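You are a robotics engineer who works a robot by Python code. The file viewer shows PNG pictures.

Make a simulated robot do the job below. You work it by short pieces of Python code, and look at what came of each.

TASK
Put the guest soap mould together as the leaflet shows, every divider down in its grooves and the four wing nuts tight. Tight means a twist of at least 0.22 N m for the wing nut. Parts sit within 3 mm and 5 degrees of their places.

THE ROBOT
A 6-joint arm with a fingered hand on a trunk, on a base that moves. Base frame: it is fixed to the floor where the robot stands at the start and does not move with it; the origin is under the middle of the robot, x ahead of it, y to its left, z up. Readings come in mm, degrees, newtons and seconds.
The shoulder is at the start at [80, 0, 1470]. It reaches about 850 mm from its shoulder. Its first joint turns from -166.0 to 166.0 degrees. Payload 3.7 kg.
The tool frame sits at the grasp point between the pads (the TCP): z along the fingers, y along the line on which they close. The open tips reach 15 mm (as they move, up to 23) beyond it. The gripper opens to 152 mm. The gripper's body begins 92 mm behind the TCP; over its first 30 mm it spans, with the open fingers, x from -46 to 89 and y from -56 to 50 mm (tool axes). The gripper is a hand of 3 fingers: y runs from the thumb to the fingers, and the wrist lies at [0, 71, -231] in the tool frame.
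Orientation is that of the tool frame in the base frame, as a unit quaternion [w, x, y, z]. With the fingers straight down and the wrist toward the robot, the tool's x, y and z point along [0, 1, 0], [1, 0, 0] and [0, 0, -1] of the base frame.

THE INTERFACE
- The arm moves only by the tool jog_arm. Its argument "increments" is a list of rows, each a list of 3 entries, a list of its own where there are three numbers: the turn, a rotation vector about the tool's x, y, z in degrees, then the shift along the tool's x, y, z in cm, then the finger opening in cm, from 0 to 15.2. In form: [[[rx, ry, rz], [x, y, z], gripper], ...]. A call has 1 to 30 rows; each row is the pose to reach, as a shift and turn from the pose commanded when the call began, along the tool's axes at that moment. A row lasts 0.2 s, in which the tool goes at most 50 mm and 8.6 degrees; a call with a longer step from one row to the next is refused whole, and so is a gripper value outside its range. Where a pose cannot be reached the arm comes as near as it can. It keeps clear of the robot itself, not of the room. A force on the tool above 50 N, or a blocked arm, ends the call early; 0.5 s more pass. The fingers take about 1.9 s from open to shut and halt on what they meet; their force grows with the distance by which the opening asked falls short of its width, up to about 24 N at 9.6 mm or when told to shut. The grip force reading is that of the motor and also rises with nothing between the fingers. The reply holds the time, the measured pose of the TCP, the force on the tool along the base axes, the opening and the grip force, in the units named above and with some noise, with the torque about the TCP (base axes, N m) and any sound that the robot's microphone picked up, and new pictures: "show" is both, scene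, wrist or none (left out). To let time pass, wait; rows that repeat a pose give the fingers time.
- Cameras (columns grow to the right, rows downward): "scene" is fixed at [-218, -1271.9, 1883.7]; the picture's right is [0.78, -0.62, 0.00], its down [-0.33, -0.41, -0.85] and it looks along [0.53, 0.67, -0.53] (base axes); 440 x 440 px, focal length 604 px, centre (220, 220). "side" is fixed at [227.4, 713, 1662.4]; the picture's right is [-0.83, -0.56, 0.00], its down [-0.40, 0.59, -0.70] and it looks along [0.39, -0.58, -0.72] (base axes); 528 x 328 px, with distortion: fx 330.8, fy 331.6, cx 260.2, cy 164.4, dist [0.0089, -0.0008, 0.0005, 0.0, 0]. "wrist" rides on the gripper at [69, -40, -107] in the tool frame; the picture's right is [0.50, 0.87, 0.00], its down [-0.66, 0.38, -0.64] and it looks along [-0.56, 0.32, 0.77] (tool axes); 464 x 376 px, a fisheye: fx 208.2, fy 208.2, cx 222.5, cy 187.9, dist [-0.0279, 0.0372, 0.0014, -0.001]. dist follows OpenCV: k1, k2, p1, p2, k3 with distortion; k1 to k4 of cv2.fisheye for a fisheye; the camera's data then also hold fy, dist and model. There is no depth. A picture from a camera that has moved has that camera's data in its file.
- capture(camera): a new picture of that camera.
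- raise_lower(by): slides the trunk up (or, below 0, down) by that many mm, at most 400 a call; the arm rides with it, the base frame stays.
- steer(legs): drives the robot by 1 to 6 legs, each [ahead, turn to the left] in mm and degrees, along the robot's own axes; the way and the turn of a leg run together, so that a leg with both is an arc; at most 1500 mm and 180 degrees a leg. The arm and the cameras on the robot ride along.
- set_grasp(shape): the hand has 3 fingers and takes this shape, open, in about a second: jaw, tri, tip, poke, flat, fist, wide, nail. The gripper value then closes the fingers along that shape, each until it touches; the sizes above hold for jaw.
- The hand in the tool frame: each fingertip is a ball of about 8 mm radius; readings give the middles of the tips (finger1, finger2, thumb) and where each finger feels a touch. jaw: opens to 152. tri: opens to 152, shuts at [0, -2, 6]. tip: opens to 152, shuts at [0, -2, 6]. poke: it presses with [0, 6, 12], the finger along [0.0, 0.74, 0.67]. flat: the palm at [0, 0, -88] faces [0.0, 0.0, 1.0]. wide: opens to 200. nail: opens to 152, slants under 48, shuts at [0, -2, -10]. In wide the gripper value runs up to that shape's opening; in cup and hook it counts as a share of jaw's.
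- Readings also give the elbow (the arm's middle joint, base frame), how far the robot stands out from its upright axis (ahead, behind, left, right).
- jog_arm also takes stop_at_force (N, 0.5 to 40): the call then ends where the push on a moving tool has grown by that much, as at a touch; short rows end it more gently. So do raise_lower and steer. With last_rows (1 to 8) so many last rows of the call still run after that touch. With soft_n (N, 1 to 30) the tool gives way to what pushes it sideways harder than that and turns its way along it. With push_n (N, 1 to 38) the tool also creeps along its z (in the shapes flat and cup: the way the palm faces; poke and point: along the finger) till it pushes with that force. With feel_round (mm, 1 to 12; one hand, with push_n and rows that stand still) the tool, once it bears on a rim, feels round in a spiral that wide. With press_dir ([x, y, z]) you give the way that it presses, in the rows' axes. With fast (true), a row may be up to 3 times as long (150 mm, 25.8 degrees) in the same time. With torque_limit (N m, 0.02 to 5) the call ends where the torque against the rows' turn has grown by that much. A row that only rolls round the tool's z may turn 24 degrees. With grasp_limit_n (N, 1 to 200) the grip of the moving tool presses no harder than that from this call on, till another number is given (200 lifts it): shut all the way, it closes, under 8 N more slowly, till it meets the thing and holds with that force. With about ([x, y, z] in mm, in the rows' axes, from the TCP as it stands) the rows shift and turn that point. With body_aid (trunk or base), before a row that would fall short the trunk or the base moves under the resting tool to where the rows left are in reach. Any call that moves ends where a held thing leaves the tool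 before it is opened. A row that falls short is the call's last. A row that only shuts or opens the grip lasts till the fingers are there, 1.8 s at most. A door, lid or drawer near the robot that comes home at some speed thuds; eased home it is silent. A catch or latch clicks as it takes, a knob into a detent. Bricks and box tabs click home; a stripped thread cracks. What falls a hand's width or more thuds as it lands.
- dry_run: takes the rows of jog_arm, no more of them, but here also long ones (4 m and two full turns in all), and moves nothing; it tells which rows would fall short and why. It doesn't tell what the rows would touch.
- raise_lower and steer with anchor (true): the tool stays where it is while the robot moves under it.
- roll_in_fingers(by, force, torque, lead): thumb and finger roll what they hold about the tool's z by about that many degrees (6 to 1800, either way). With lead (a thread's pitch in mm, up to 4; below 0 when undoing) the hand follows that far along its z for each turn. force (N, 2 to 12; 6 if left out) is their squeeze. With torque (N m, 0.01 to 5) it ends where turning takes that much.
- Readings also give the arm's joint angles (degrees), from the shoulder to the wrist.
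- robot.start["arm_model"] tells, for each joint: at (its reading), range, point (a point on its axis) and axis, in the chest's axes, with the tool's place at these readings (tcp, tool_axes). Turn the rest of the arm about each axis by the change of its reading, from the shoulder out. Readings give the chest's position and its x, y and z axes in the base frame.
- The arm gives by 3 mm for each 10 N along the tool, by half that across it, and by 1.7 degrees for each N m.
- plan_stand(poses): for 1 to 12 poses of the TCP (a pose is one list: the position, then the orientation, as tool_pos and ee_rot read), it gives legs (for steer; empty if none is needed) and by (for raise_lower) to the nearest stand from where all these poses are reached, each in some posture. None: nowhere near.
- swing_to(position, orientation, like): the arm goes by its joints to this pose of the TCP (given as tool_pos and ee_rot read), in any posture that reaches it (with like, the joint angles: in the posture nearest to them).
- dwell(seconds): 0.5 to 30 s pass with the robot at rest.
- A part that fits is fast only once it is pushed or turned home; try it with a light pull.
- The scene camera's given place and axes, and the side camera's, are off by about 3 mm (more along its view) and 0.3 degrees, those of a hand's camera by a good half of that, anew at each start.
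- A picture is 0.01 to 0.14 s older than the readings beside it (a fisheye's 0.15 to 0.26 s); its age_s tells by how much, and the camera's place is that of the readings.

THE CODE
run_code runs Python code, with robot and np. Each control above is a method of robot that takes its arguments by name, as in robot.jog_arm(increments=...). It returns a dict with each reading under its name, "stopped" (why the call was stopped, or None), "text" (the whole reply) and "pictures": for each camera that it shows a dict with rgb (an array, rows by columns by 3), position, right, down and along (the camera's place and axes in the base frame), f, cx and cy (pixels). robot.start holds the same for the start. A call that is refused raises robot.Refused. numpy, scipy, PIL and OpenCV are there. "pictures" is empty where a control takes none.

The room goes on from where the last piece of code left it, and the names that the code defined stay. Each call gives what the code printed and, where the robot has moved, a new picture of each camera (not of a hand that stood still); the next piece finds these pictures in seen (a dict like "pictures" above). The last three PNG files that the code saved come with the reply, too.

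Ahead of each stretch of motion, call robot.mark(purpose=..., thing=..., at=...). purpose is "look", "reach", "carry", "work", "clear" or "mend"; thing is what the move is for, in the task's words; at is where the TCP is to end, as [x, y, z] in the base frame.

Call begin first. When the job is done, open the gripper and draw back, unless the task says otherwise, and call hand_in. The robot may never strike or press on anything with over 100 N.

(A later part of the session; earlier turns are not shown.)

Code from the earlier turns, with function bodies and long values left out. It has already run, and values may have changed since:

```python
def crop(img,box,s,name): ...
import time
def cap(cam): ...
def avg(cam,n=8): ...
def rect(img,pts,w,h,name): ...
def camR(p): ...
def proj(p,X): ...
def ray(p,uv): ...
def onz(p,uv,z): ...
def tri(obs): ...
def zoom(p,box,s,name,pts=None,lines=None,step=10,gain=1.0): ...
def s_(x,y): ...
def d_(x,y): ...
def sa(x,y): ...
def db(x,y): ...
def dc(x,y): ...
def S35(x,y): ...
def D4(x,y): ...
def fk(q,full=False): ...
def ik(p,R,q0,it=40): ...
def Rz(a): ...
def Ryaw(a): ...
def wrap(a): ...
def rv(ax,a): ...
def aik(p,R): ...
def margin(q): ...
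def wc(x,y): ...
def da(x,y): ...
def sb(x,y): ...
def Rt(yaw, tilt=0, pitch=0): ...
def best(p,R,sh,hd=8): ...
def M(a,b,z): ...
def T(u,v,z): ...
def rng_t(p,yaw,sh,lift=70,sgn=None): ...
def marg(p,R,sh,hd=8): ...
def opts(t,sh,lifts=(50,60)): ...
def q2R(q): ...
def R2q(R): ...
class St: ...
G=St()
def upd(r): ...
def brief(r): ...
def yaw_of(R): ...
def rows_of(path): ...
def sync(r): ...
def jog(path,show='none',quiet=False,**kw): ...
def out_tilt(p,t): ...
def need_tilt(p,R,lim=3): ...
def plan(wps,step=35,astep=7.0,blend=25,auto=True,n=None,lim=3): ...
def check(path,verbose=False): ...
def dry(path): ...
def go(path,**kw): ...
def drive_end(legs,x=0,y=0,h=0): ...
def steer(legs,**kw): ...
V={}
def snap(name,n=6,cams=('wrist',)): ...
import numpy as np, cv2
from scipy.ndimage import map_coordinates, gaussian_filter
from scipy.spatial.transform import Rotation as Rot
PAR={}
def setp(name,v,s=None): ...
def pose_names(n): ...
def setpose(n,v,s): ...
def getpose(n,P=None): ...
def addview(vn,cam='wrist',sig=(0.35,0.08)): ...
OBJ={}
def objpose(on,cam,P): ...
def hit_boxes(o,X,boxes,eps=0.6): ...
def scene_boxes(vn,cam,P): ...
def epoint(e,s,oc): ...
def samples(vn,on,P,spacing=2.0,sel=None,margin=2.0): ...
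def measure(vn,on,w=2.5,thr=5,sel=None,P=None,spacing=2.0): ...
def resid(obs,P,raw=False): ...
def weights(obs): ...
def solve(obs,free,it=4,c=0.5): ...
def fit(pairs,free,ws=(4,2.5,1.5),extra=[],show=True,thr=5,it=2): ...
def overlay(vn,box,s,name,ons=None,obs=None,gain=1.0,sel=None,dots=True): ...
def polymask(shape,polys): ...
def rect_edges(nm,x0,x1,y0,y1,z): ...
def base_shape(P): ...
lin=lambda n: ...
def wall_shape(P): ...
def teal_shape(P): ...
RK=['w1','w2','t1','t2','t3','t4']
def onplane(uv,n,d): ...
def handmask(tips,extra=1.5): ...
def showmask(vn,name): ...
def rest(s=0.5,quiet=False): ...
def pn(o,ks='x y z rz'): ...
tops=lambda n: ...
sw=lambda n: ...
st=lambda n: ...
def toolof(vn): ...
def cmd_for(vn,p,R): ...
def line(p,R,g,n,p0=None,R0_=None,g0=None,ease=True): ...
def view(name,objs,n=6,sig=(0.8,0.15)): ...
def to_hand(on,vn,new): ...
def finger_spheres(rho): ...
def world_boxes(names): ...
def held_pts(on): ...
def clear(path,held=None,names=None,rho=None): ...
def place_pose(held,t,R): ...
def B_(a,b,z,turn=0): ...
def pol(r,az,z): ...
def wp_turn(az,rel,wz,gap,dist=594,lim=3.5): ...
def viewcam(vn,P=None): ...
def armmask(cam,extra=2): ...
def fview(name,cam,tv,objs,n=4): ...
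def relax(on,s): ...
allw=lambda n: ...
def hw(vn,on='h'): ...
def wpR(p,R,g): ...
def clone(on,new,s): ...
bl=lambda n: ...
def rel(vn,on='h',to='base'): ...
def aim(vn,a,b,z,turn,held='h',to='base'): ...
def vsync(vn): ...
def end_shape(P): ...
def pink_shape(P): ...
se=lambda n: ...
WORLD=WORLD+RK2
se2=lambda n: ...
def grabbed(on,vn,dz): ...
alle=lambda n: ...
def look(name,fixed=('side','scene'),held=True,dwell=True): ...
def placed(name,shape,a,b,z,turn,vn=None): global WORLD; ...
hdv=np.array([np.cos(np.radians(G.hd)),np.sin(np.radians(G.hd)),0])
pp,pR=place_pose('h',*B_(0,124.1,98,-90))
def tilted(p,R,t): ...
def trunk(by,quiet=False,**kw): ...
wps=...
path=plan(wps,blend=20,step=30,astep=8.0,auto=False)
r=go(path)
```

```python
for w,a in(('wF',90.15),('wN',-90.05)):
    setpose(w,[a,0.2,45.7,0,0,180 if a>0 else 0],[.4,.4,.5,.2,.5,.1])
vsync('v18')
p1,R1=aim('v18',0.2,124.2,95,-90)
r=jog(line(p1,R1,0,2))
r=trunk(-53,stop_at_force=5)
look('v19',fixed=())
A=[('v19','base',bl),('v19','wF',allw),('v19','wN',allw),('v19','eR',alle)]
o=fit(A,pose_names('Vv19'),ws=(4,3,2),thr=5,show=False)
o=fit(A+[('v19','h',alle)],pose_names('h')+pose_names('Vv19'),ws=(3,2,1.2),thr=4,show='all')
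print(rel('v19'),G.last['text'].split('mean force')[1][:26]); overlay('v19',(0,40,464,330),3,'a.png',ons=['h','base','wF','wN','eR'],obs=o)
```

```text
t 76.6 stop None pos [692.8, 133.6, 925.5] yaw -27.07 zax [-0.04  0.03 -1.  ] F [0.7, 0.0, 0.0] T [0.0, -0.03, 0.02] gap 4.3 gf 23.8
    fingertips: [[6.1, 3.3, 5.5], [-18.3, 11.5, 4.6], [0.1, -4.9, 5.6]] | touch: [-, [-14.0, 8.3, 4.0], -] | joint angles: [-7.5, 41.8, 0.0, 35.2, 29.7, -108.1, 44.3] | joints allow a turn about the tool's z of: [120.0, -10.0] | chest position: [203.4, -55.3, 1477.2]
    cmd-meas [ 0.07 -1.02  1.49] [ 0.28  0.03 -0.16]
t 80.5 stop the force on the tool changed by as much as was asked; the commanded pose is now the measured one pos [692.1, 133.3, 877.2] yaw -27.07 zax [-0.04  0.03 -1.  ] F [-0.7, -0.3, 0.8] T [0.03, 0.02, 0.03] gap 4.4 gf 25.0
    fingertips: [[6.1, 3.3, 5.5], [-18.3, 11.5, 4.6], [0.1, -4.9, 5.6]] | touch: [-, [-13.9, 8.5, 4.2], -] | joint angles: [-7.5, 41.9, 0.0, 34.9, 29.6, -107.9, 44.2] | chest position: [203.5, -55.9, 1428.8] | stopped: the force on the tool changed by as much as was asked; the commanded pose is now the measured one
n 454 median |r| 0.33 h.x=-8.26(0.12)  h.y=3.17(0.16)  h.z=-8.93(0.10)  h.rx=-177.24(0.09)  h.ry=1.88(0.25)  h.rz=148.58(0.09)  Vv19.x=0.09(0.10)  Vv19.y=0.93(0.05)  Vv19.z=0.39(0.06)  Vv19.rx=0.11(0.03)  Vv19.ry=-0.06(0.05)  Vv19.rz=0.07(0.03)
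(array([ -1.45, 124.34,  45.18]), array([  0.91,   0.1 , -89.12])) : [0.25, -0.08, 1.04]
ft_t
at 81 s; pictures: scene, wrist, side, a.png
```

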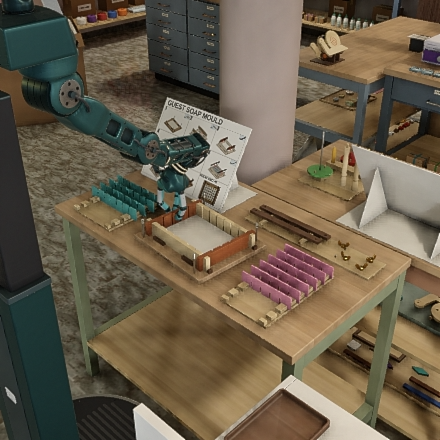

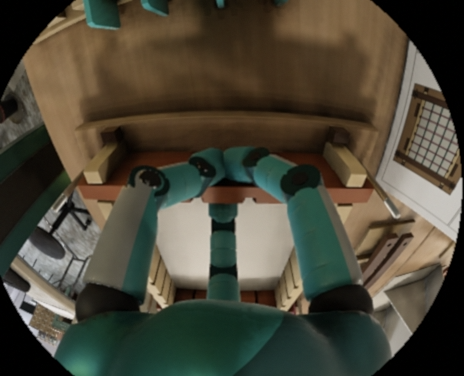

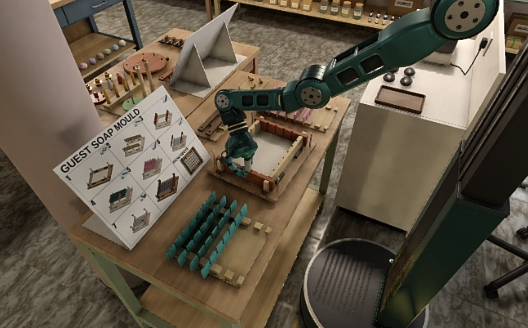

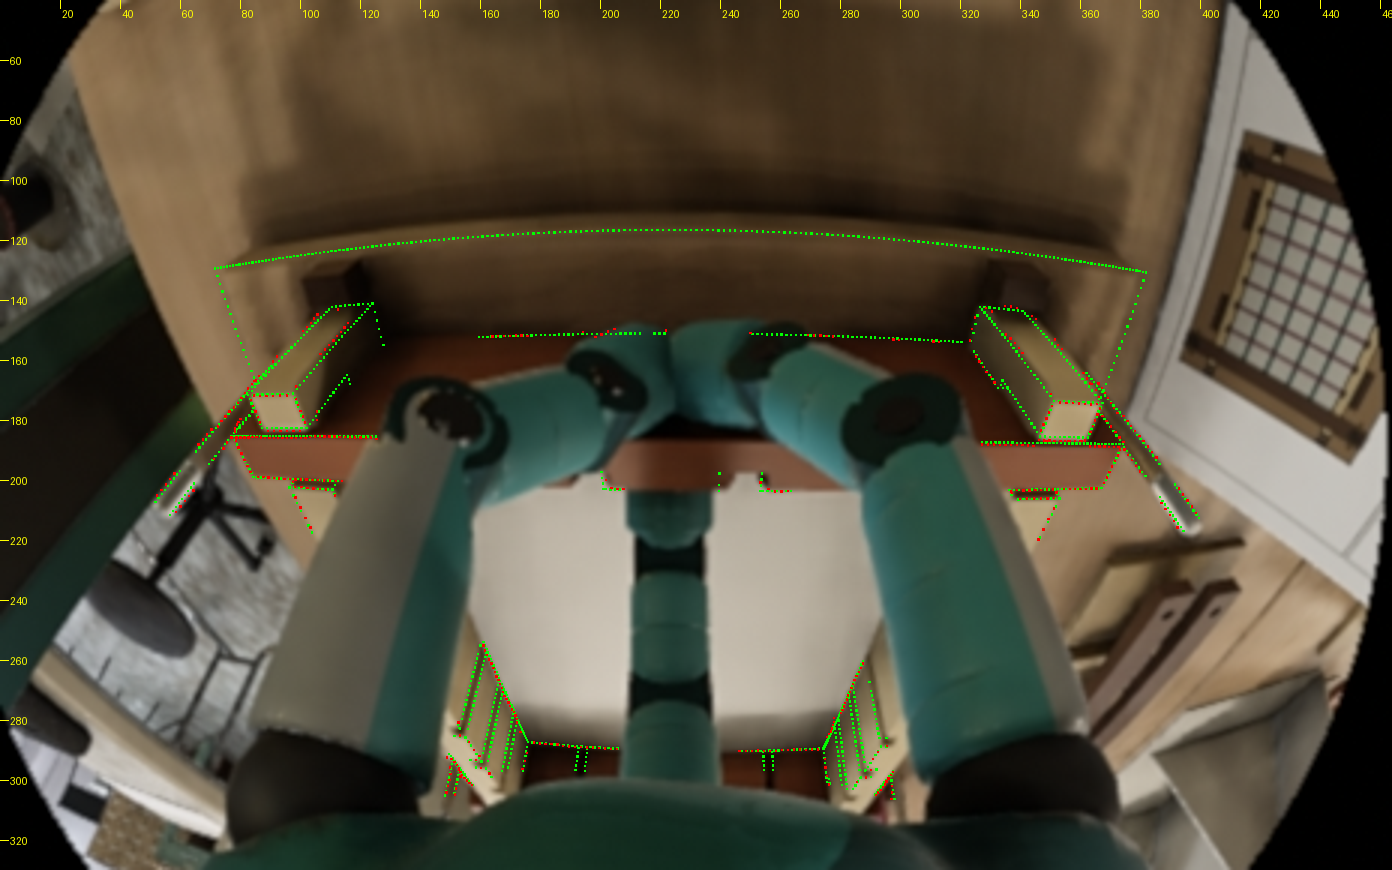

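```python
clone('h','h19',[1]*6); V['v19']['objs']=WORLD+['h19']
placed('eL',end_shape,0.1,124.2,45.8,-90)
G.sh=np.array([282.5,-43.5,1428.8])
for fw in (0,35):
  for h in (1430,1400,1370,1340):
    sh=G.sh+fw*hdv; sh[2]=h; out=[]
    for i,a in enumerate((51,17,-17,-51)):
        t,_=getpose('t%d'%(i+1)); o=[]
        for p,y in ((t+[6,0,-4],-112.3),(t+[6,0,66],-112.3),(B_(a+4,0,95)[0],-116.4),(B_(a+4,0,40)[0],-116.4)):
            m,q=best(p,Ryaw(y),sh,G.hd); o.append('--' if q is None else '%d/%d'%(m,q[2]))
        out.append(' '.join(o))
    print(fw,h,' | '.join(out))
```

```text
0 1430 16/64 12/79 29/78 38/66 | 22/51 16/69 25/87 35/76 | 30/32 21/57 23/96 32/86 | -- 27/39 21/104 30/93
0 1400 14/71 10/84 24/83 33/73 | 19/60 15/75 21/92 30/83 | 25/46 19/64 18/101 27/91 | -- 24/49 16/108 25/99
0 1370 12/77 9/89 19/87 28/79 | 17/67 13/80 16/96 25/88 | 22/55 17/69 13/105 22/97 | 29/35 21/55 11/112 20/104
0 1340 11/83 8/92 15/91 23/84 | 15/73 12/83 11/100 20/93 | 20/62 15/73 8/108 17/101 | 25/46 19/60 6/116 15/109
35 1430 12/72 8/87 25/87 34/77 | 17/63 12/78 22/96 32/86 | 23/50 17/69 20/104 30/93 | 27/29 21/56 19/111 28/100
35 1400 10/79 7/92 20/92 29/83 | 15/70 11/84 18/101 27/92 | 20/59 15/74 15/108 25/99 | 26/44 19/63 13/115 23/106
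35 1370 9/85 6/96 16/97 24/88 | 13/77 10/88 13/105 22/97 | 17/67 13/79 10/113 19/104 | 22/54 17/68 8/120 18/111
35 1340 7/90 5/99 11/100 19/93 | 11/82 8/92 8/108 17/101 | 15/72 12/83 5/116 14/109 | 20/61 16/72 3/123 13/116
at 81 s; pictures: none, as the robot has not moved
```

```python
robot.mark(purpose='clear',thing='second end wall',at=list(G.p+[0,0,40]))
vsync('v19')
r=jog([(G.p,G.R,4.8)],quiet=True)
t,R=getpose('t1'); n=R[:,0]; tp=t+8*n+[0,0,-3.5]
robot.mark(purpose='reach',thing='first teal divider',at=list(tp))
path=plan([(G.p+[0,0,28],-32,4.8),([660,230,925],-75,4.0),(tp+[0,-3,48],-111,3.0),(tp+[0,0,28],-112.3,3.0),(tp,-112.3,3.0)],blend=20)
check(path,True); clear(path); dry(path)
```

```text
[692. 133. 887.] -29 tilt 2 4.8 [  -7.   36.   50.   31. -112.   49.]
[692. 133. 895.] -30 tilt 9 4.8 [  -7.   29.   65.   32. -113.   51.]
[690. 139. 904.] -34 tilt 10 4.8 [  -8.   26.   71.   34. -112.   56.]
[686. 150. 909.] -40 tilt 9 4.7 [  -9.   26.   72.   36. -110.   63.]
[683. 160. 911.] -44 tilt 4 4.6 [ -10.   29.   67.   38. -109.   70.]
[679. 173. 913.] -50 tilt 0 4.5 [ -12.   31.   64.   39. -107.   78.]
[674. 188. 917.] -57 tilt 0 4.3 [ -13.   30.   67.   40. -103.   86.]
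[669. 204. 920.] -64 tilt 0 4.2 [-15.  28.  70.  40. -98.  94.]
[663. 220. 923.] -70 tilt 0 4.1 [-17.  27.  73.  40. -94. 102.]
[656. 238. 924.] -77 tilt 0 3.9 [-20.  26.  76.  38. -89. 110.]
[645. 260. 922.] -84 tilt 0 3.7 [-24.  25.  77.  35. -83. 118.]
[634. 283. 920.] -91 tilt 0 3.5 [-28.  24.  78.  32. -77. 127.]
[623. 305. 918.] -98 tilt 0 3.4 [-32.  24.  78.  27. -72. 137.]
[611. 327. 916.] -105 tilt 0 3.2 [-36.  24.  77.  21. -67. 147.]
[602. 348. 904.] -112 tilt 0 3.0 [-39.  25.  73.  15. -61. 157.]
[602. 349. 878.] -112 tilt 0 3.0 [-40.  25.  67.  15. -55. 156.]
[602. 349. 866.] -112 tilt 0 3.0 [-40.  25.  64.  16. -52. 155.]
rows 17 min margin 2.4
7:eL/h 6:eL/h 3:eL/h 2:eL/h 5:eL/h 10:eL/h 21:eL/h 36:t2/h 37:t2/h 39:t2/h 38:t2/h 36:t1/h 33:t1/h 32:t1/h 22:t1/h 4:t1/h 3:t2/h
every row is in reach
fingertips at the last pose, as now bent (base frame): [[623.0, 325.0, 859.0], [565.0, 345.0, 859.0], [615.0, 381.0, 859.0]]
at 83 s; pictures: scene, wrist, side
```

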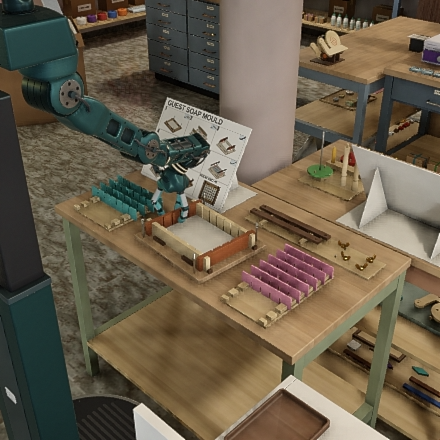

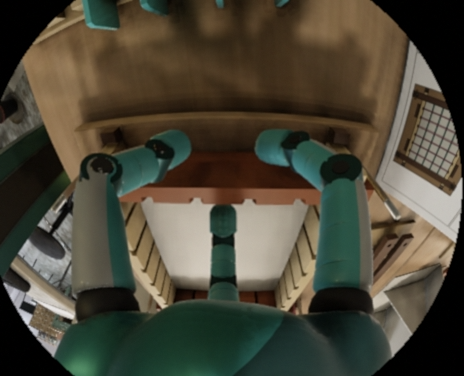

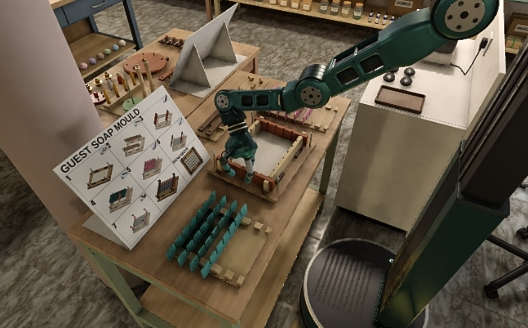

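```python
tp=t+7.5*n+[0,0,-3.5]
path=plan([(G.p+[0,0,42],-40,4.8),([660,230,928],-78,4.0),(tp+[0,-3,48],-111,2.8),(tp+[0,0,28],-112.3,2.8),(tp,-112.3,2.8)],blend=15)
clear(path)
if check(path)>1:
    r=go(path[:-2],quiet=True); r=jog(path[-2:],stop_at_force=4); look('v20',fixed=(),held=False)
    relax('t1',[2,1,.5,.1,4,.5])
    stb=lambda n:True
    o=fit([('v20',k,st) for k in RK[3:]]+[('v20','eL',alle),('v20','wN',sw)],pose_names('Vv20'),ws=(4,3,2),show='all')
    o=fit([('v20',k,st) for k in RK[3:]]+[('v20','t1',stb),('v20','eL',alle),('v20','wN',sw)],pose_names('Vv20')+pose_names('t1'),ws=(4,3,2),show='all')
    pt,Rt_=toolof('v20'); t,R=getpose('t1'); print(Rz(-7.7)@(pt-t),yaw_of(Rt_))
    overlay('v20',(0,0,464,330),3,'a.png',obs=o)
```

```text
7:eL/h 6:eL/h 7:eL/h 11:eL/h 16:eL/h 19:eL/h 25:eL/h 38:eL/h 42:t2/h 43:t2/h 41:t2/h 37:t1/h 34:t1/h 32:t1/h 21:t1/h 4:t1/h 3:t1/h
rows 17 min margin 2.7
t 88.2 stop None pos [602.8, 349.7, 863.8] yaw -112.15 zax [-0.  0. -1.] F [0.1, 0.5, 0.4] T [0.01, 0.01, 0.04] gap 28.6 gf 0.1
    fingertips: [[18.9, 11.6, 6.1], [-18.7, 11.0, 7.1], [0.9, -22.2, 5.8]] | joint angles: [-39.6, 25.8, 0.0, 62.7, 16.3, -51.4, 154.5] | joints allow a turn about the tool's z of: [10.0, -60.0] | chest position: [203.3, -55.8, 1428.8]
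    cmd-meas [-1.49 -0.36  2.56] [-0.02 -0.11 -0.15]
n 897 median |r| 0.65 Vv20.x=-1.00(0.02)  Vv20.y=0.55(0.06)  Vv20.z=2.46(0.10)  Vv20.rx=0.37(0.03)  Vv20.ry=0.79(0.07)  Vv20.rz=-0.17(0.01)
n 1065 median |r| 0.61 Vv20.x=-1.03(0.02)  Vv20.y=0.69(0.06)  Vv20.z=2.37(0.09)  Vv20.rx=0.33(0.03)  Vv20.ry=0.67(0.07)  Vv20.rz=-0.17(0.01)  t1.x=595.95(0.12)  t1.y=349.27(0.10)  t1.z=870.94(0.17)  t1.rx=0.13(0.06)  t1.ry=3.47(0.25)  t1.rz=7.72(0.05)
[ 7.72  0.36 -5.17] -112.33423547559185
at 89 s; pictures: scene, wrist, side, a.png
```

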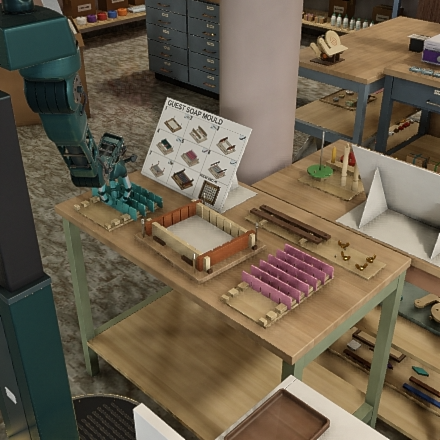

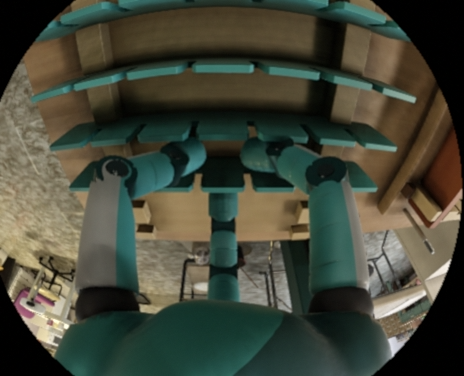

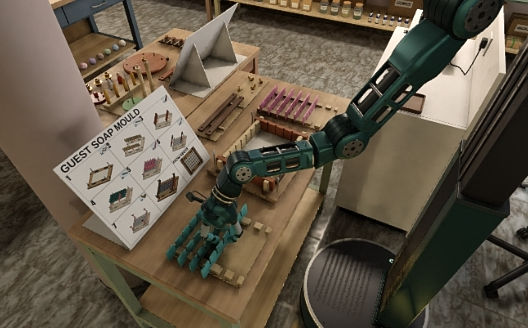

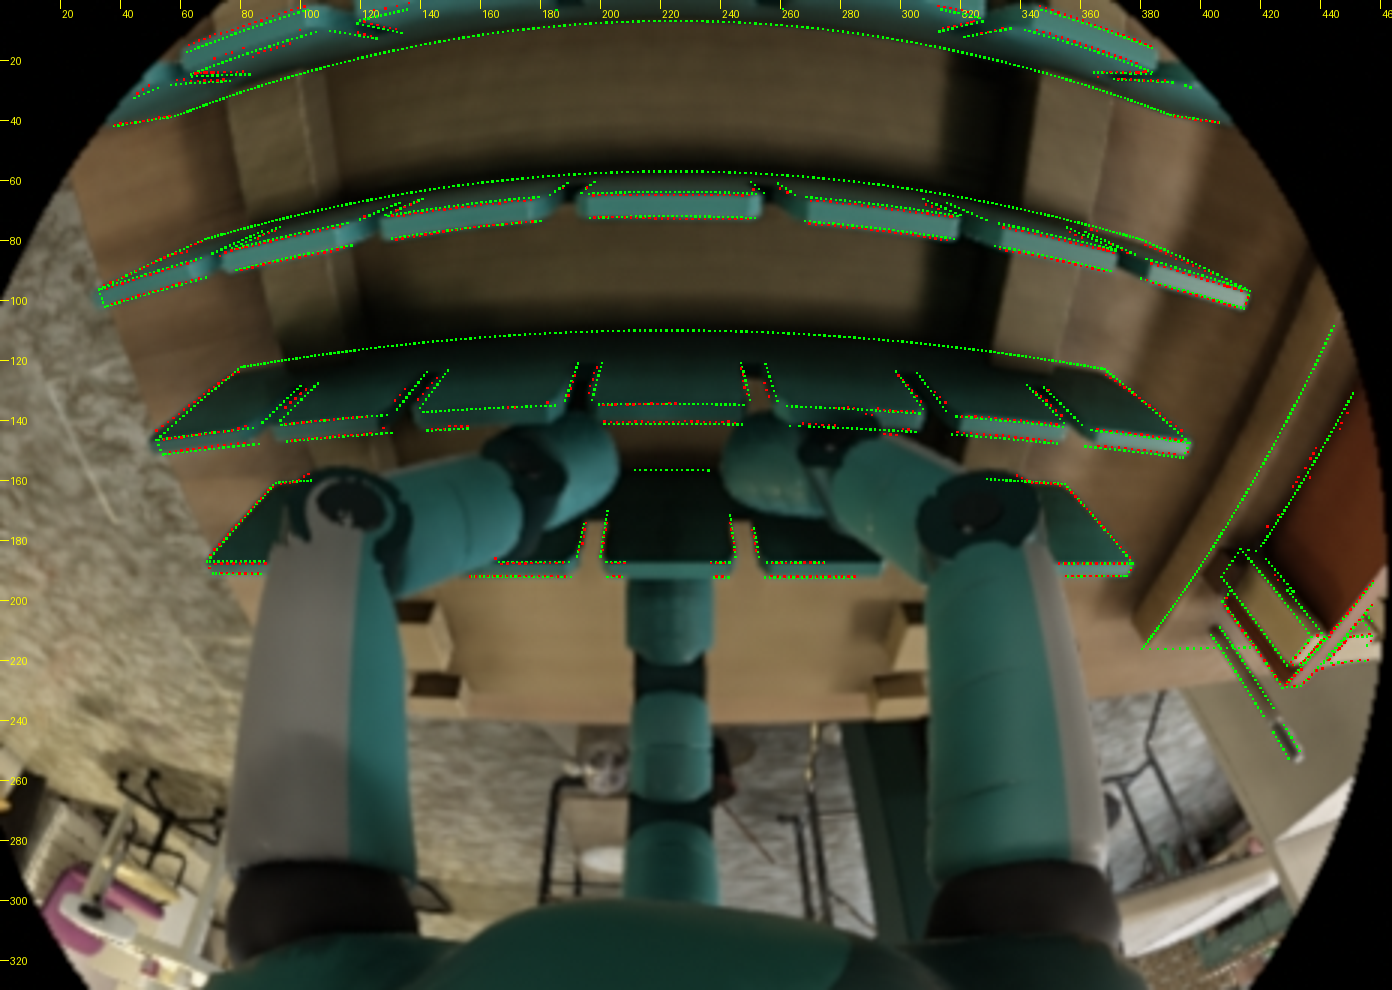

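```python
vsync('v20'); n=Rz(7.7)[:,0]
pa=G.p-1.5*n+[0,0,0.5]; pb=pa-2.0*n
r=jog([(pa,G.R,2.2),(pa,G.R,0),(pb,G.R,0),(pb,G.R,0)])
robot.mark(purpose='carry',thing='first teal divider',at=[755,3,880])
r=jog(line(G.p+[0,0,20],G.R,0,3),stop_at_force=6)
WORLD.remove('t1')
look('v21',dwell=False); grabbed('t1','v21',20)
overlay('v21',(40,90,410,230),3.8,'a.png',ons=['h'],gain=1.6)
```

```text
t 90.6 stop None pos [599.6, 349.4, 864.5] yaw -112.15 zax [-0.  0. -1.] F [-0.7, 0.1, -0.1] T [-0.03, 0.02, -0.01] gap 2.3 gf 24.5
    fingertips: [[4.2, 2.7, 4.7], [-10.5, 6.1, 6.4], [0.2, -6.5, 4.7]] | touch: [-, [-5.5, 2.5, 6.1], -] | joint angles: [-39.9, 25.3, 0.0, 63.6, 16.0, -51.7, 155.0] | joints allow a turn about the tool's z of: [10.0, -70.0] | chest position: [203.0, -55.7, 1428.8]
    cmd-meas [0.49 0.8  1.77] [ 0.35  0.85 -0.19]
t 91.8 stop None pos [598.2, 349.8, 885.2] yaw -112.15 zax [-0.  0. -1.] F [0.4, 0.1, -1.0] T [-0.02, -0.02, 0.0] gap 2.3 gf 23.8
    fingertips: [[4.2, 2.7, 4.7], [-10.5, 6.1, 6.4], [0.2, -6.5, 4.7]] | touch: [-, [-6.4, 3.7, 6.6], -] | joint angles: [-40.0, 24.7, 0.0, 69.3, 14.9, -56.5, 156.8] | joints allow a turn about the tool's z of: [10.0, -80.0] | chest position: [203.2, -55.8, 1428.8]
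    cmd-meas [1.89 0.4  1.07] [ 0.24  0.87 -0.19]
at 92 s; pictures: scene, wrist, side, a.png
```

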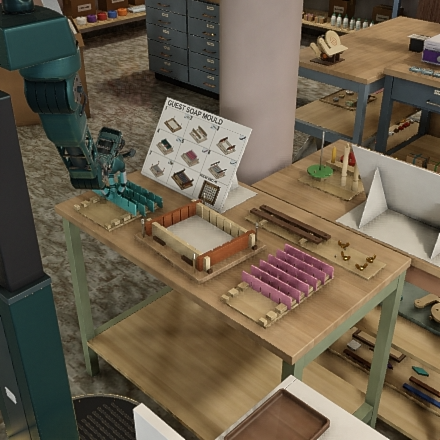

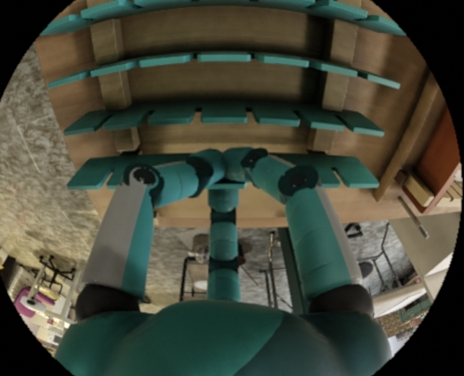

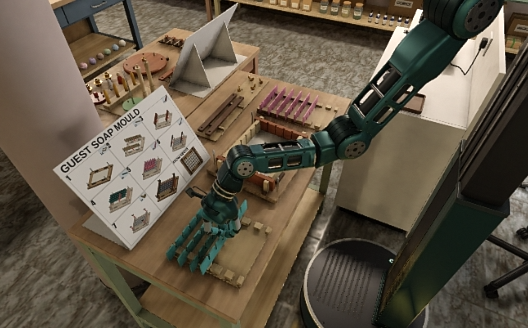

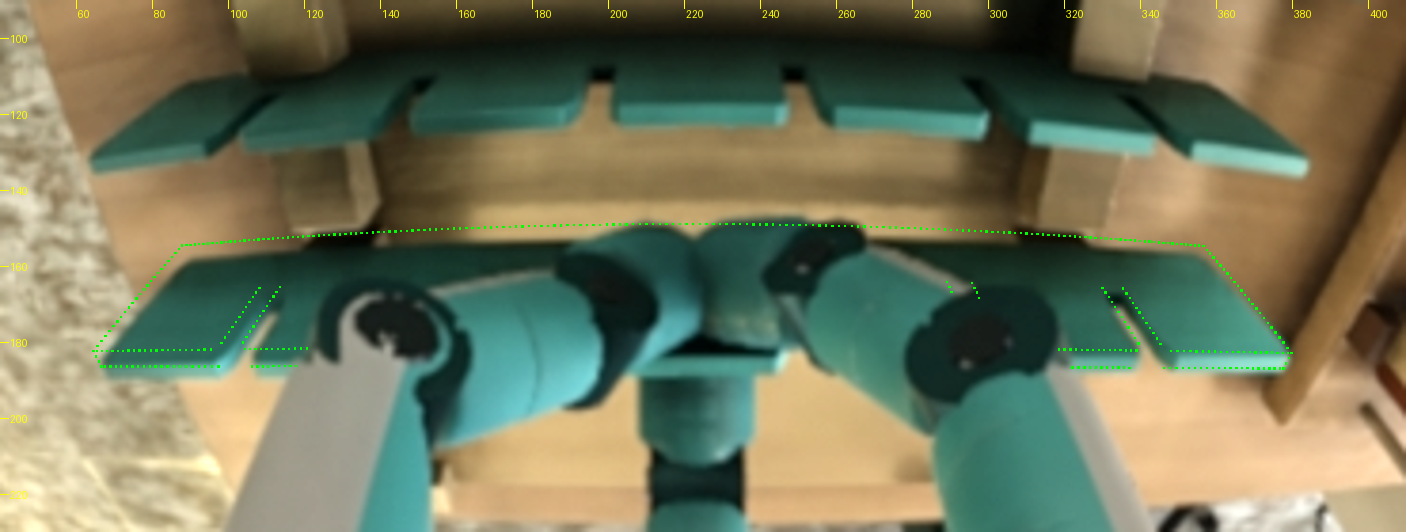

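```python
import re,ast
def dtips(rot,sh):
    r=robot.dry_run(increments=[[list(map(float,rot)),list(map(float,sh)),float(G.gap)]])
    m=re.search(r'base frame\): (\[\[.*\]\])',r['text']); return (np.array(ast.literal_eval(m.group(1))) if m else None),r['text']
print(dtips([0,0,0],[0,0,0])); print(dtips([0,0,0],[100,0,0])); print(dtips([0,0,0],[0,0,-10]))
allt=lambda n:True
o=fit([('v21','h',allt)],pose_names('h'),ws=(5,4,3,2,1.2),thr=4); print(hw('v21'))
o=fit([('v21','h',allt)],pose_names('h')+['DH'],ws=(2,1.2),thr=4); print(hw('v21'))
overlay('v21',(40,90,410,230),3.8,'a.png',ons=['h'],gain=1.6,obs=o); overlay('v21i',(160,185,285,305),8,'b.png',ons=['h'],gain=1.4)
```

```text
(array([[602., 345., 881.],
       [587., 348., 880.],
       [601., 356., 881.]]), 'every row is in reach\nfingertips at the last pose, as now bent (base frame): [[602.0, 345.0, 881.0], [587.0, 348.0, 880.0], [601.0, 356.0, 881.0]]')
(array([[1527.,  -35.,  880.],
       [1512.,  -33.,  879.],
       [1526.,  -25.,  880.]]), 'would fall short: row 1 (row 1: the arm is stretched; short by 826.0 mm and 0.0 degrees; no clear posture reaches the last pose from here; with body_aid the robot looks for a place from which the rows are in reach)\nfingertips at the last pose, as now bent (base frame): [[1527.0, -35.0, 880.0], [1512.0, -33.0, 879.0], [1526.0, -25.0, 880.0]]')
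(array([[602., 345., 981.],
       [587., 348., 980.],
       [601., 356., 981.]]), 'every row is in reach\nfingertips at the last pose, as now bent (base frame): [[602.0, 345.0, 981.0], [587.0, 348.0, 980.0], [601.0, 356.0, 981.0]]')
n 167 median |r| 0.25 h.x=-3.17(0.15)  h.y=2.73(0.26)  h.z=-3.80(0.14)  h.rx=179.19(0.14)  h.ry=-1.38(0.23)  h.rz=-29.94(0.11)
(array([594.36, 347.6 , 889.06]), array([-0.61,  1.63,  7.7 ]))
n 163 median |r| 0.24 h.x=-3.35(0.18)  h.y=2.58(0.26)  h.z=-3.73(0.17)  h.rx=179.11(0.15)  h.ry=-0.96(0.47)  h.rz=-30.03(0.11)  DH=39.23(0.58)
(array([594.25, 347.8 , 888.99]), array([-0.69,  1.2 ,  7.79]))
at 92 s; pictures: scene, wrist, side, a.png, b.png
```

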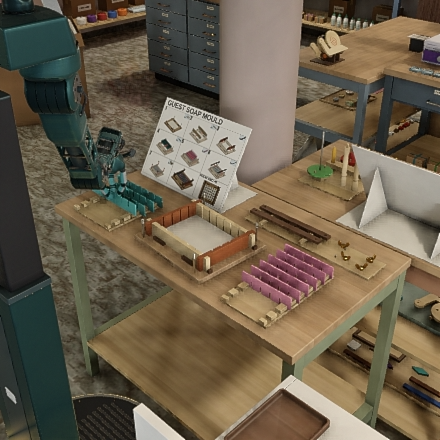

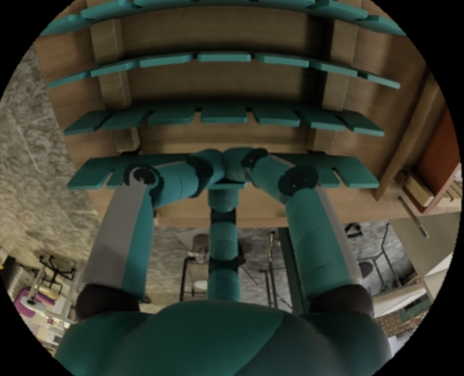

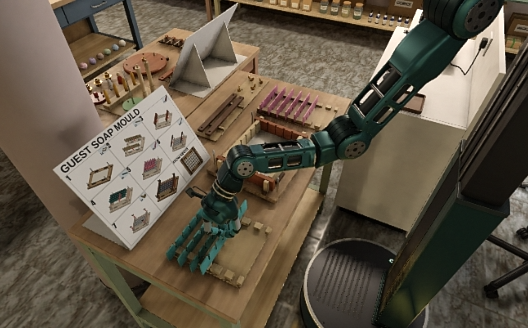

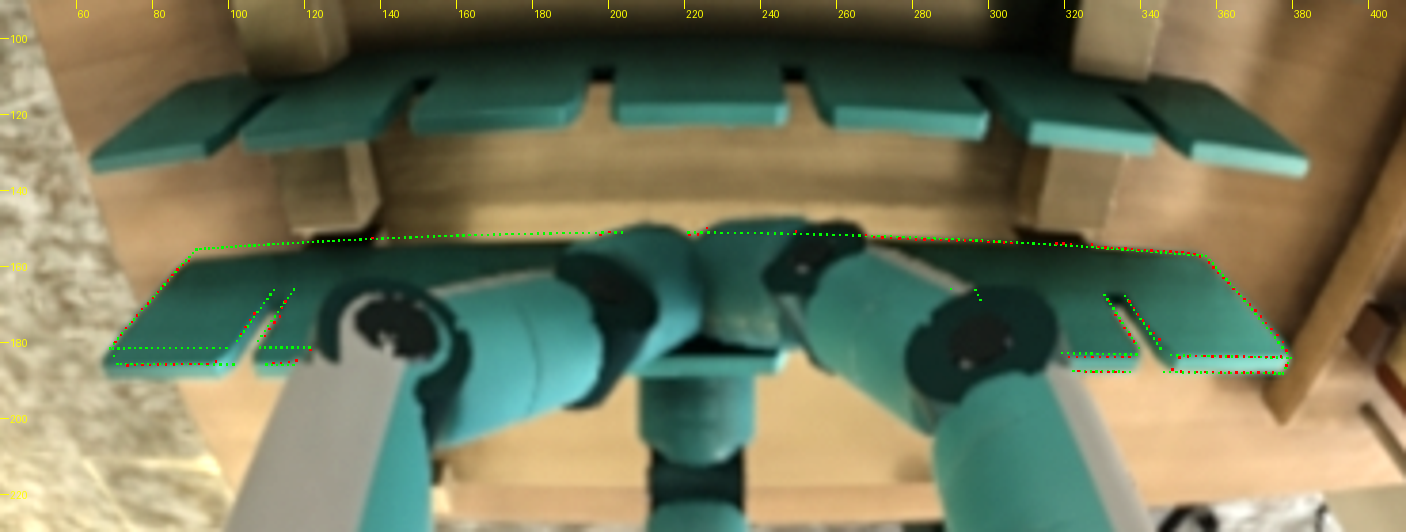

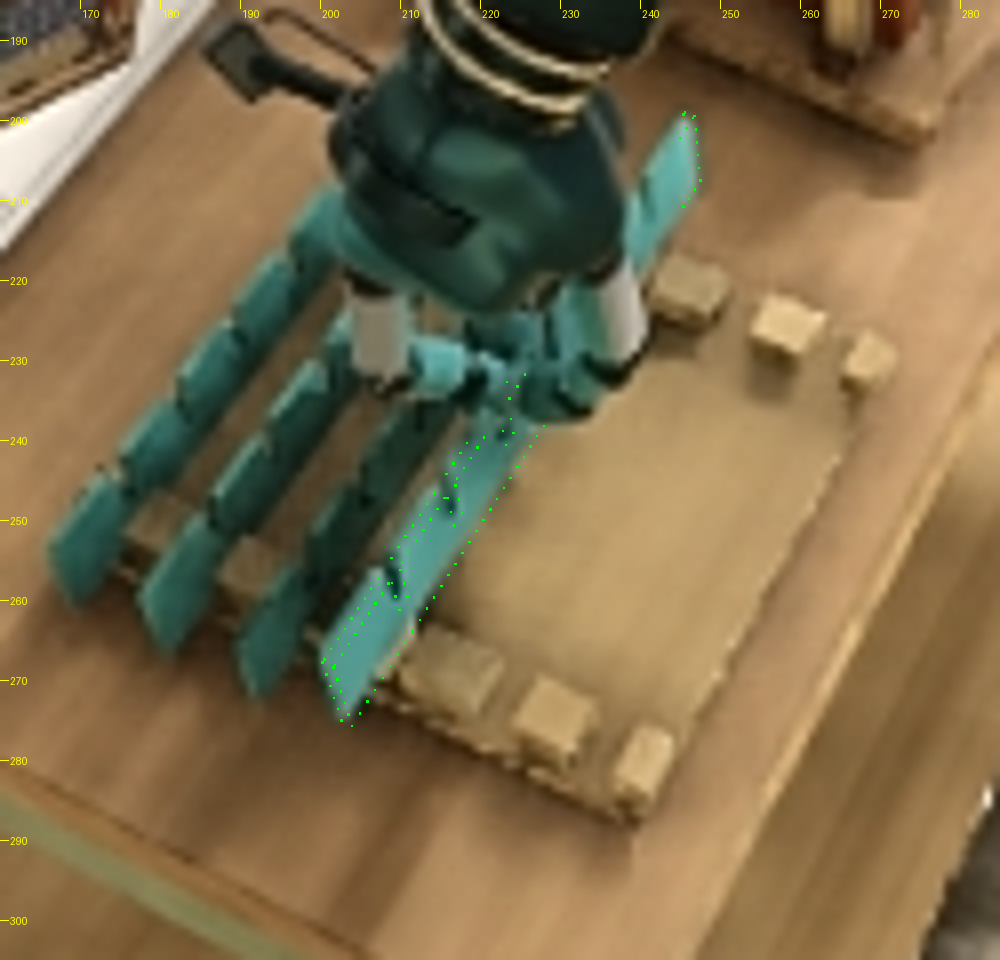

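```python
PAR['DH']=40
def score(pairs):
    tot=0
    for pr in pairs:
        vn,on=pr[:2]; im=V[vn]['im']
        for i,nm,s,uv,nr in samples(vn,on,PAR,sel=pr[2] if len(pr)>2 else None):
            f=lambda d: np.stack([map_coordinates(im[:,:,c],[(uv+d*nr)[:,1]-.5,(uv+d*nr)[:,0]-.5],order=1,mode='nearest') for c in range(3)],-1)
            g=np.linalg.norm(f(0.6)-f(-0.6),axis=1)/np.sqrt(3); tot+=np.sqrt(g).sum()-1.5*len(g)
    return tot
def mfit(pairs,free,sig,n=14,ws=(2.5,1.8,1.2),thr=3,seed=0):
    rng=np.random.default_rng(seed); x0=np.array([PAR[f] for f in free]); res=[]
    for k in range(n):
        x=x0+(rng.normal(size=len(free))*sig if k else 0)
        for f,v in zip(free,x): PAR[f]=v
        try: fit(pairs,free,ws=ws,thr=thr,show=False,it=1)
        except Exception as e: continue
        res.append((score(pairs),[PAR[f] for f in free]))
    res.sort(key=lambda a:-a[0])
    for f,v in zip(free,res[0][1]): PAR[f]=v
    print('scores',[int(a[0]) for a in res])
    return fit(pairs,free,ws=(1.2,),thr=thr)
def sync_cmd():
    tips=np.array(G.last['fingertips']).mean(0); X=[];Y=[]
    for sh in ([150.03,0,0],[-150,0.04,0.02],[0.07,150,0.05],[0.02,-150.06,0.08]):
        Y.append(dtips([0,0,0],sh)[0].mean(0)); X.append(np.array(sh)*10+tips)
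    X=np.array(X);Y=np.array(Y); R=Rot.align_vectors(Y-Y.mean(0),X-X.mean(0))[0].as_matrix(); p=Y.mean(0)-R@X.mean(0)
    d=(p-G.p,Rot.from_matrix(R@G.R.T).as_rotvec(degrees=True)); G.p,G.R=p,R; return d
t0=time.time(); print(sync_cmd(),time.time()-t0); print(G.p-G.last['tool_pos'],Rot.from_matrix(G.R@q2R(G.last['ee_rot']).T).as_rotvec(degrees=True))
HS=[1.2,1.2,1.2,1.2,2.5,1.2]
o=mfit([('v21','h',allt)],pose_names('h'),HS); print(hw('v21'),time.time()-t0)
overlay('v21',(40,120,410,210),3.8,'a.png',ons=['h'],gain=1.6,obs=o); overlay('v21i',(160,185,285,305),8,'b.png',ons=['h'],gain=1.4)
```

```text
Traceback (most recent call last):
  File "code65", line 29, in <module>
    t0=time.time(); print(sync_cmd(),time.time()-t0); print(G.p-G.last['tool_pos'],Rot.from_matrix(G.R@q2R(G.last['ee_rot']).T).as_rotvec(degrees=True))
                          ~~~~~~~~^^
  File "code65", line 26, in sync_cmd
    Y.append(dtips([0,0,0],sh)[0].mean(0)); X.append(np.array(sh)*10+tips)
             ~~~~~^^^^^^^^^^^^
  File "code64", line 4, in dtips
    r=robot.dry_run(increments=[[list(map(float,rot)),list(map(float,sh)),float(G.gap)]])
Refused: 150.03 is not a number from -150 to 150
at 92 s; pictures: none, as the robot has not moved
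```

```python
def sync_cmd():
    tips=np.array(G.last['fingertips']).mean(0); X=[];Y=[]
    for sh in ([140.03,0,0],[-140,0.04,0.02],[0.07,140,0.05],[0.02,-140.06,0.08]):
        Y.append(dtips([0,0,0],sh)[0].mean(0)); X.append(np.array(sh)*10+tips)
    X=np.array(X);Y=np.array(Y); R=Rot.align_vectors(Y-Y.mean(0),X-X.mean(0))[0].as_matrix(); p=Y.mean(0)-R@X.mean(0)
    d=(p-G.p,Rot.from_matrix(R@G.R.T).as_rotvec(degrees=True)); G.p,G.R=p,R; return d
t0=time.time(); print(sync_cmd(),time.time()-t0); print(G.p-G.last['tool_pos'],Rot.from_matrix(G.R@q2R(G.last['ee_rot']).T).as_rotvec(degrees=True))
HS=[1.2,1.2,1.2,1.2,2.5,1.2]
o=mfit([('v21','h',allt)],pose_names('h'),HS); print(hw('v21'),time.time()-t0)
overlay('v21',(40,120,410,210),3.8,'a.png',ons=['h'],gain=1.6,obs=o); overlay('v21i',(160,185,285,305),8,'b.png',ons=['h'],gain=1.4)
```

```text
(array([-1.21, -0.52, -0.71]), array([-0.4 , -0.93, -0.05])) 2.289355754852295
[ 0.68 -0.13  0.36] [-0.16 -0.05 -0.24]
scores [696, 696, 521, 506, 504, 502, 501, 498, 495, 495, 475, 348, 262, 239]
n 239 median |r| 0.22 h.x=-3.21(0.16)  h.y=2.90(0.24)  h.z=-6.06(0.12)  h.rx=180.43(0.13)  h.ry=-0.93(0.20)  h.rz=-30.07(0.10)
(array([594.27, 347.45, 891.32]), array([0.63, 1.17, 7.83])) 8.427312850952148
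at 92 s; pictures: scene, wrist, side, a.png, b.png
```

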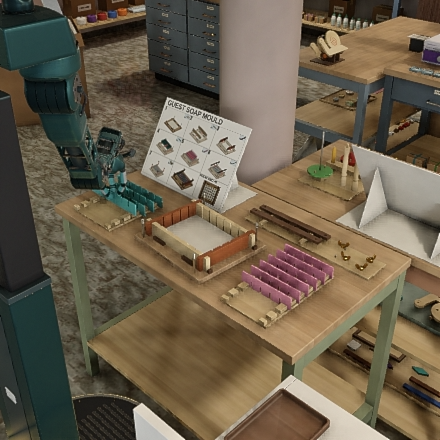

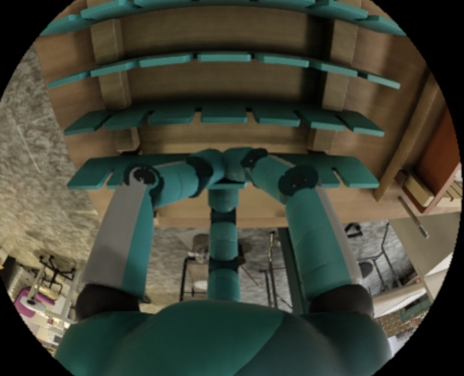

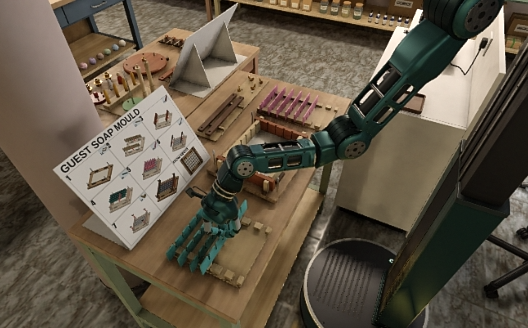

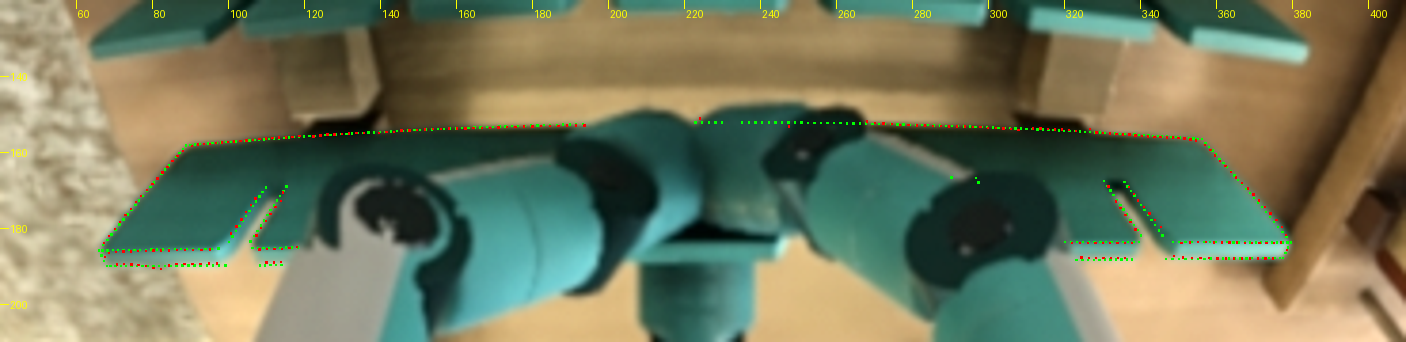

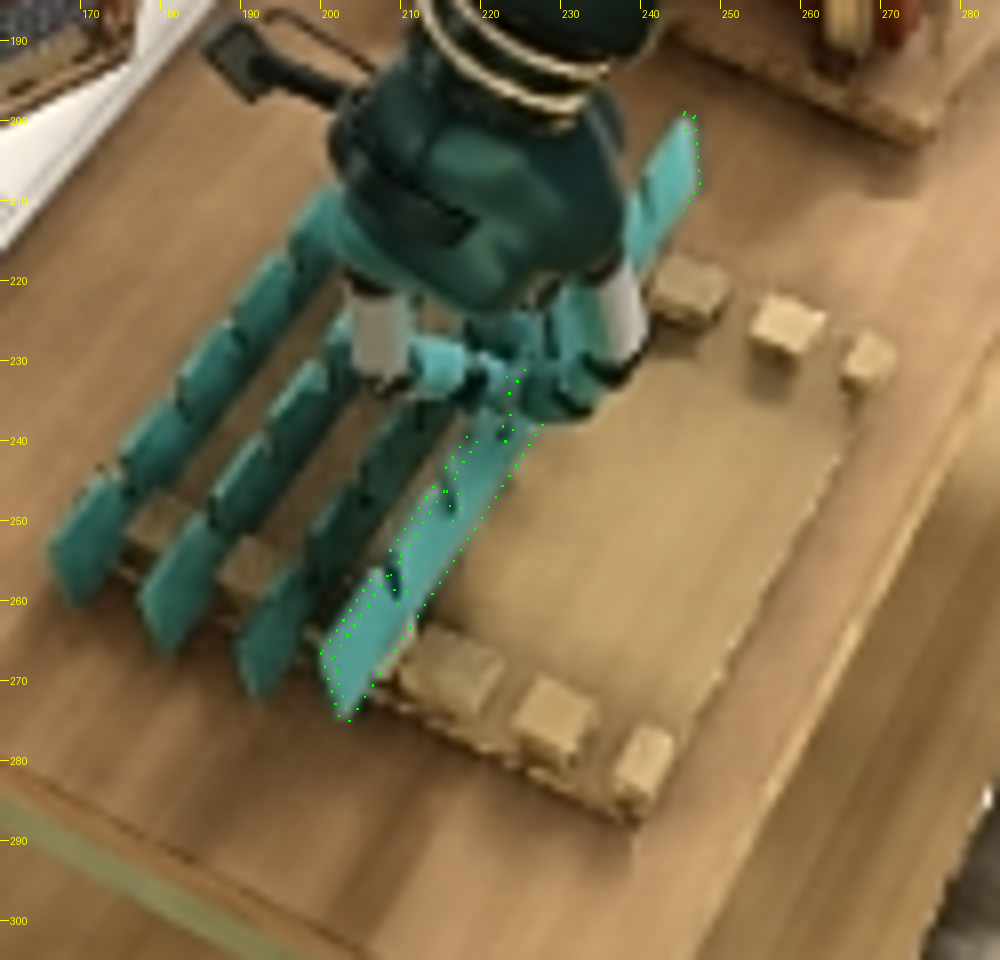

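```python
_ws=wall_shape; _es=end_shape
def wall_shape2(P):
    E,B=_ws(P); t=P['Wt']
    for k in range(6): y=P['pitch']*(k-2.5); E.append(('gback',(t-P['Gd'],y-P['Gw'],0),(t-P['Gd'],y+P['Gw'],0)))
    return E,B
def end_shape2(P):
    E,B=_es(P); t=P['Wt']
    for k in range(4): y=P['pitch']*(k-1.5); E.append(('gback',(t-P['Gd'],y-P['Gw'],0),(t-P['Gd'],y+P['Gw'],0)))
    return E,B
for k,o_ in OBJ.items():
    if o_['shape'] is _ws: o_['shape']=wall_shape2
    if o_['shape'] is _es: o_['shape']=end_shape2
gb=lambda n:n=='gback'
for pr in ([('v2','w1',gb),('v2','w2',gb)],[('v12','e1',gb)],[('v5','h',gb)][:0]+[('v8','w1',gb)]):
    try: fit(pr,['Gd'],ws=(2,1.5))
    except Exception as e: print(e)
PAR['Gd']=5
pp,pR=place_pose('h',*B_(51,0,93,0)); print(pp,yaw_of(pR),pR[:,2])
path=plan([(G.p+[0,0,45],-112.5,0),wpR(pp+[-45,190,20],pR,0),wpR(pp+[0,8,22],pR,0),wpR(pp,pR,0)],blend=18)
clear(path,'h')
FR=lambda v:[(v,'base',bl),(v,'wF',allw),(v,'wN',allw),(v,'eR',alle),(v,'eL',alle)]
if check(path)>1:
    r=go(path); look('v22')
    o=mfit(FR('v22'),pose_names('Vv22'),[1,1,1,.15,.15,.15],n=4,thr=5)
    o2=mfit([('v22','h',allt)],pose_names('h'),[.5,.5,.5,.5,1,.5],n=5)
    print(rel('v22'),[round(PAR[k],2) for k in pose_names('Vv22')]); overlay('v22',(0,0,464,300),3,'a.png',ons=['h','base','wF','wN','eR','eL'],obs=o+o2)
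```

```text
n 32 median |r| 0.09 Gd=4.98(0.05)
n 17 median |r| 0.27 Gd=5.05(0.08)
n 24 median |r| 0.16 Gd=5.06(0.04)
[755.85   4.02 927.64] -116.49055220533546 [ 0.02 -0.01 -1.  ]
19:t2/h 33:t2/p 34:t2/p 33:t2/p 23:eL/p 20:eL/p 23:eL/p 25:eL/p 27:eL/p 27:eL/p 28:eL/p 28:eL/p 28:eL/p 17:eR/p 7:eR/p
rows 15 min margin 13.2
t 95.2 stop None pos [754.4, 3.6, 926.0] yaw -116.49 zax [ 0.02 -0.01 -1.  ] F [0.5, 1.2, -0.4] T [0.01, 0.0, 0.01] gap 2.2 gf 23.8
    fingertips: [[4.2, 2.7, 4.7], [-9.6, 6.0, 5.2], [0.2, -6.5, 4.7]] | touch: [-, [-5.8, 2.7, 5.9], -] | joint angles: [10.3, 24.7, 0.0, 78.1, 35.6, -84.0, 116.5] | joints allow a turn about the tool's z of: [50.0, -80.0] | chest position: [203.2, -55.8, 1428.8]
    cmd-meas [1.45 0.42 1.64] [ 0.01  0.14 -0.  ]
scores [2596, 2595, 2595, 2592]
n 767 median |r| 0.20 
scores [732, 732, 732, 732, 732]
n 239 median |r| 0.19 h.x=-2.76(0.14)  h.y=3.28(0.22)  h.z=-6.33(0.11)  h.rx=180.78(0.12)  h.ry=-0.36(0.20)  h.rz=-29.82(0.10)
(array([50.61,  0.11, 92.55]), array([ 0.12, -0.53, -0.15])) [np.float64(-1.09), np.float64(2.81), np.float64(1.52), np.float64(-0.08), np.float64(0.07), np.float64(0.08)]
at 96 s; pictures: scene, wrist, side, a.png
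```

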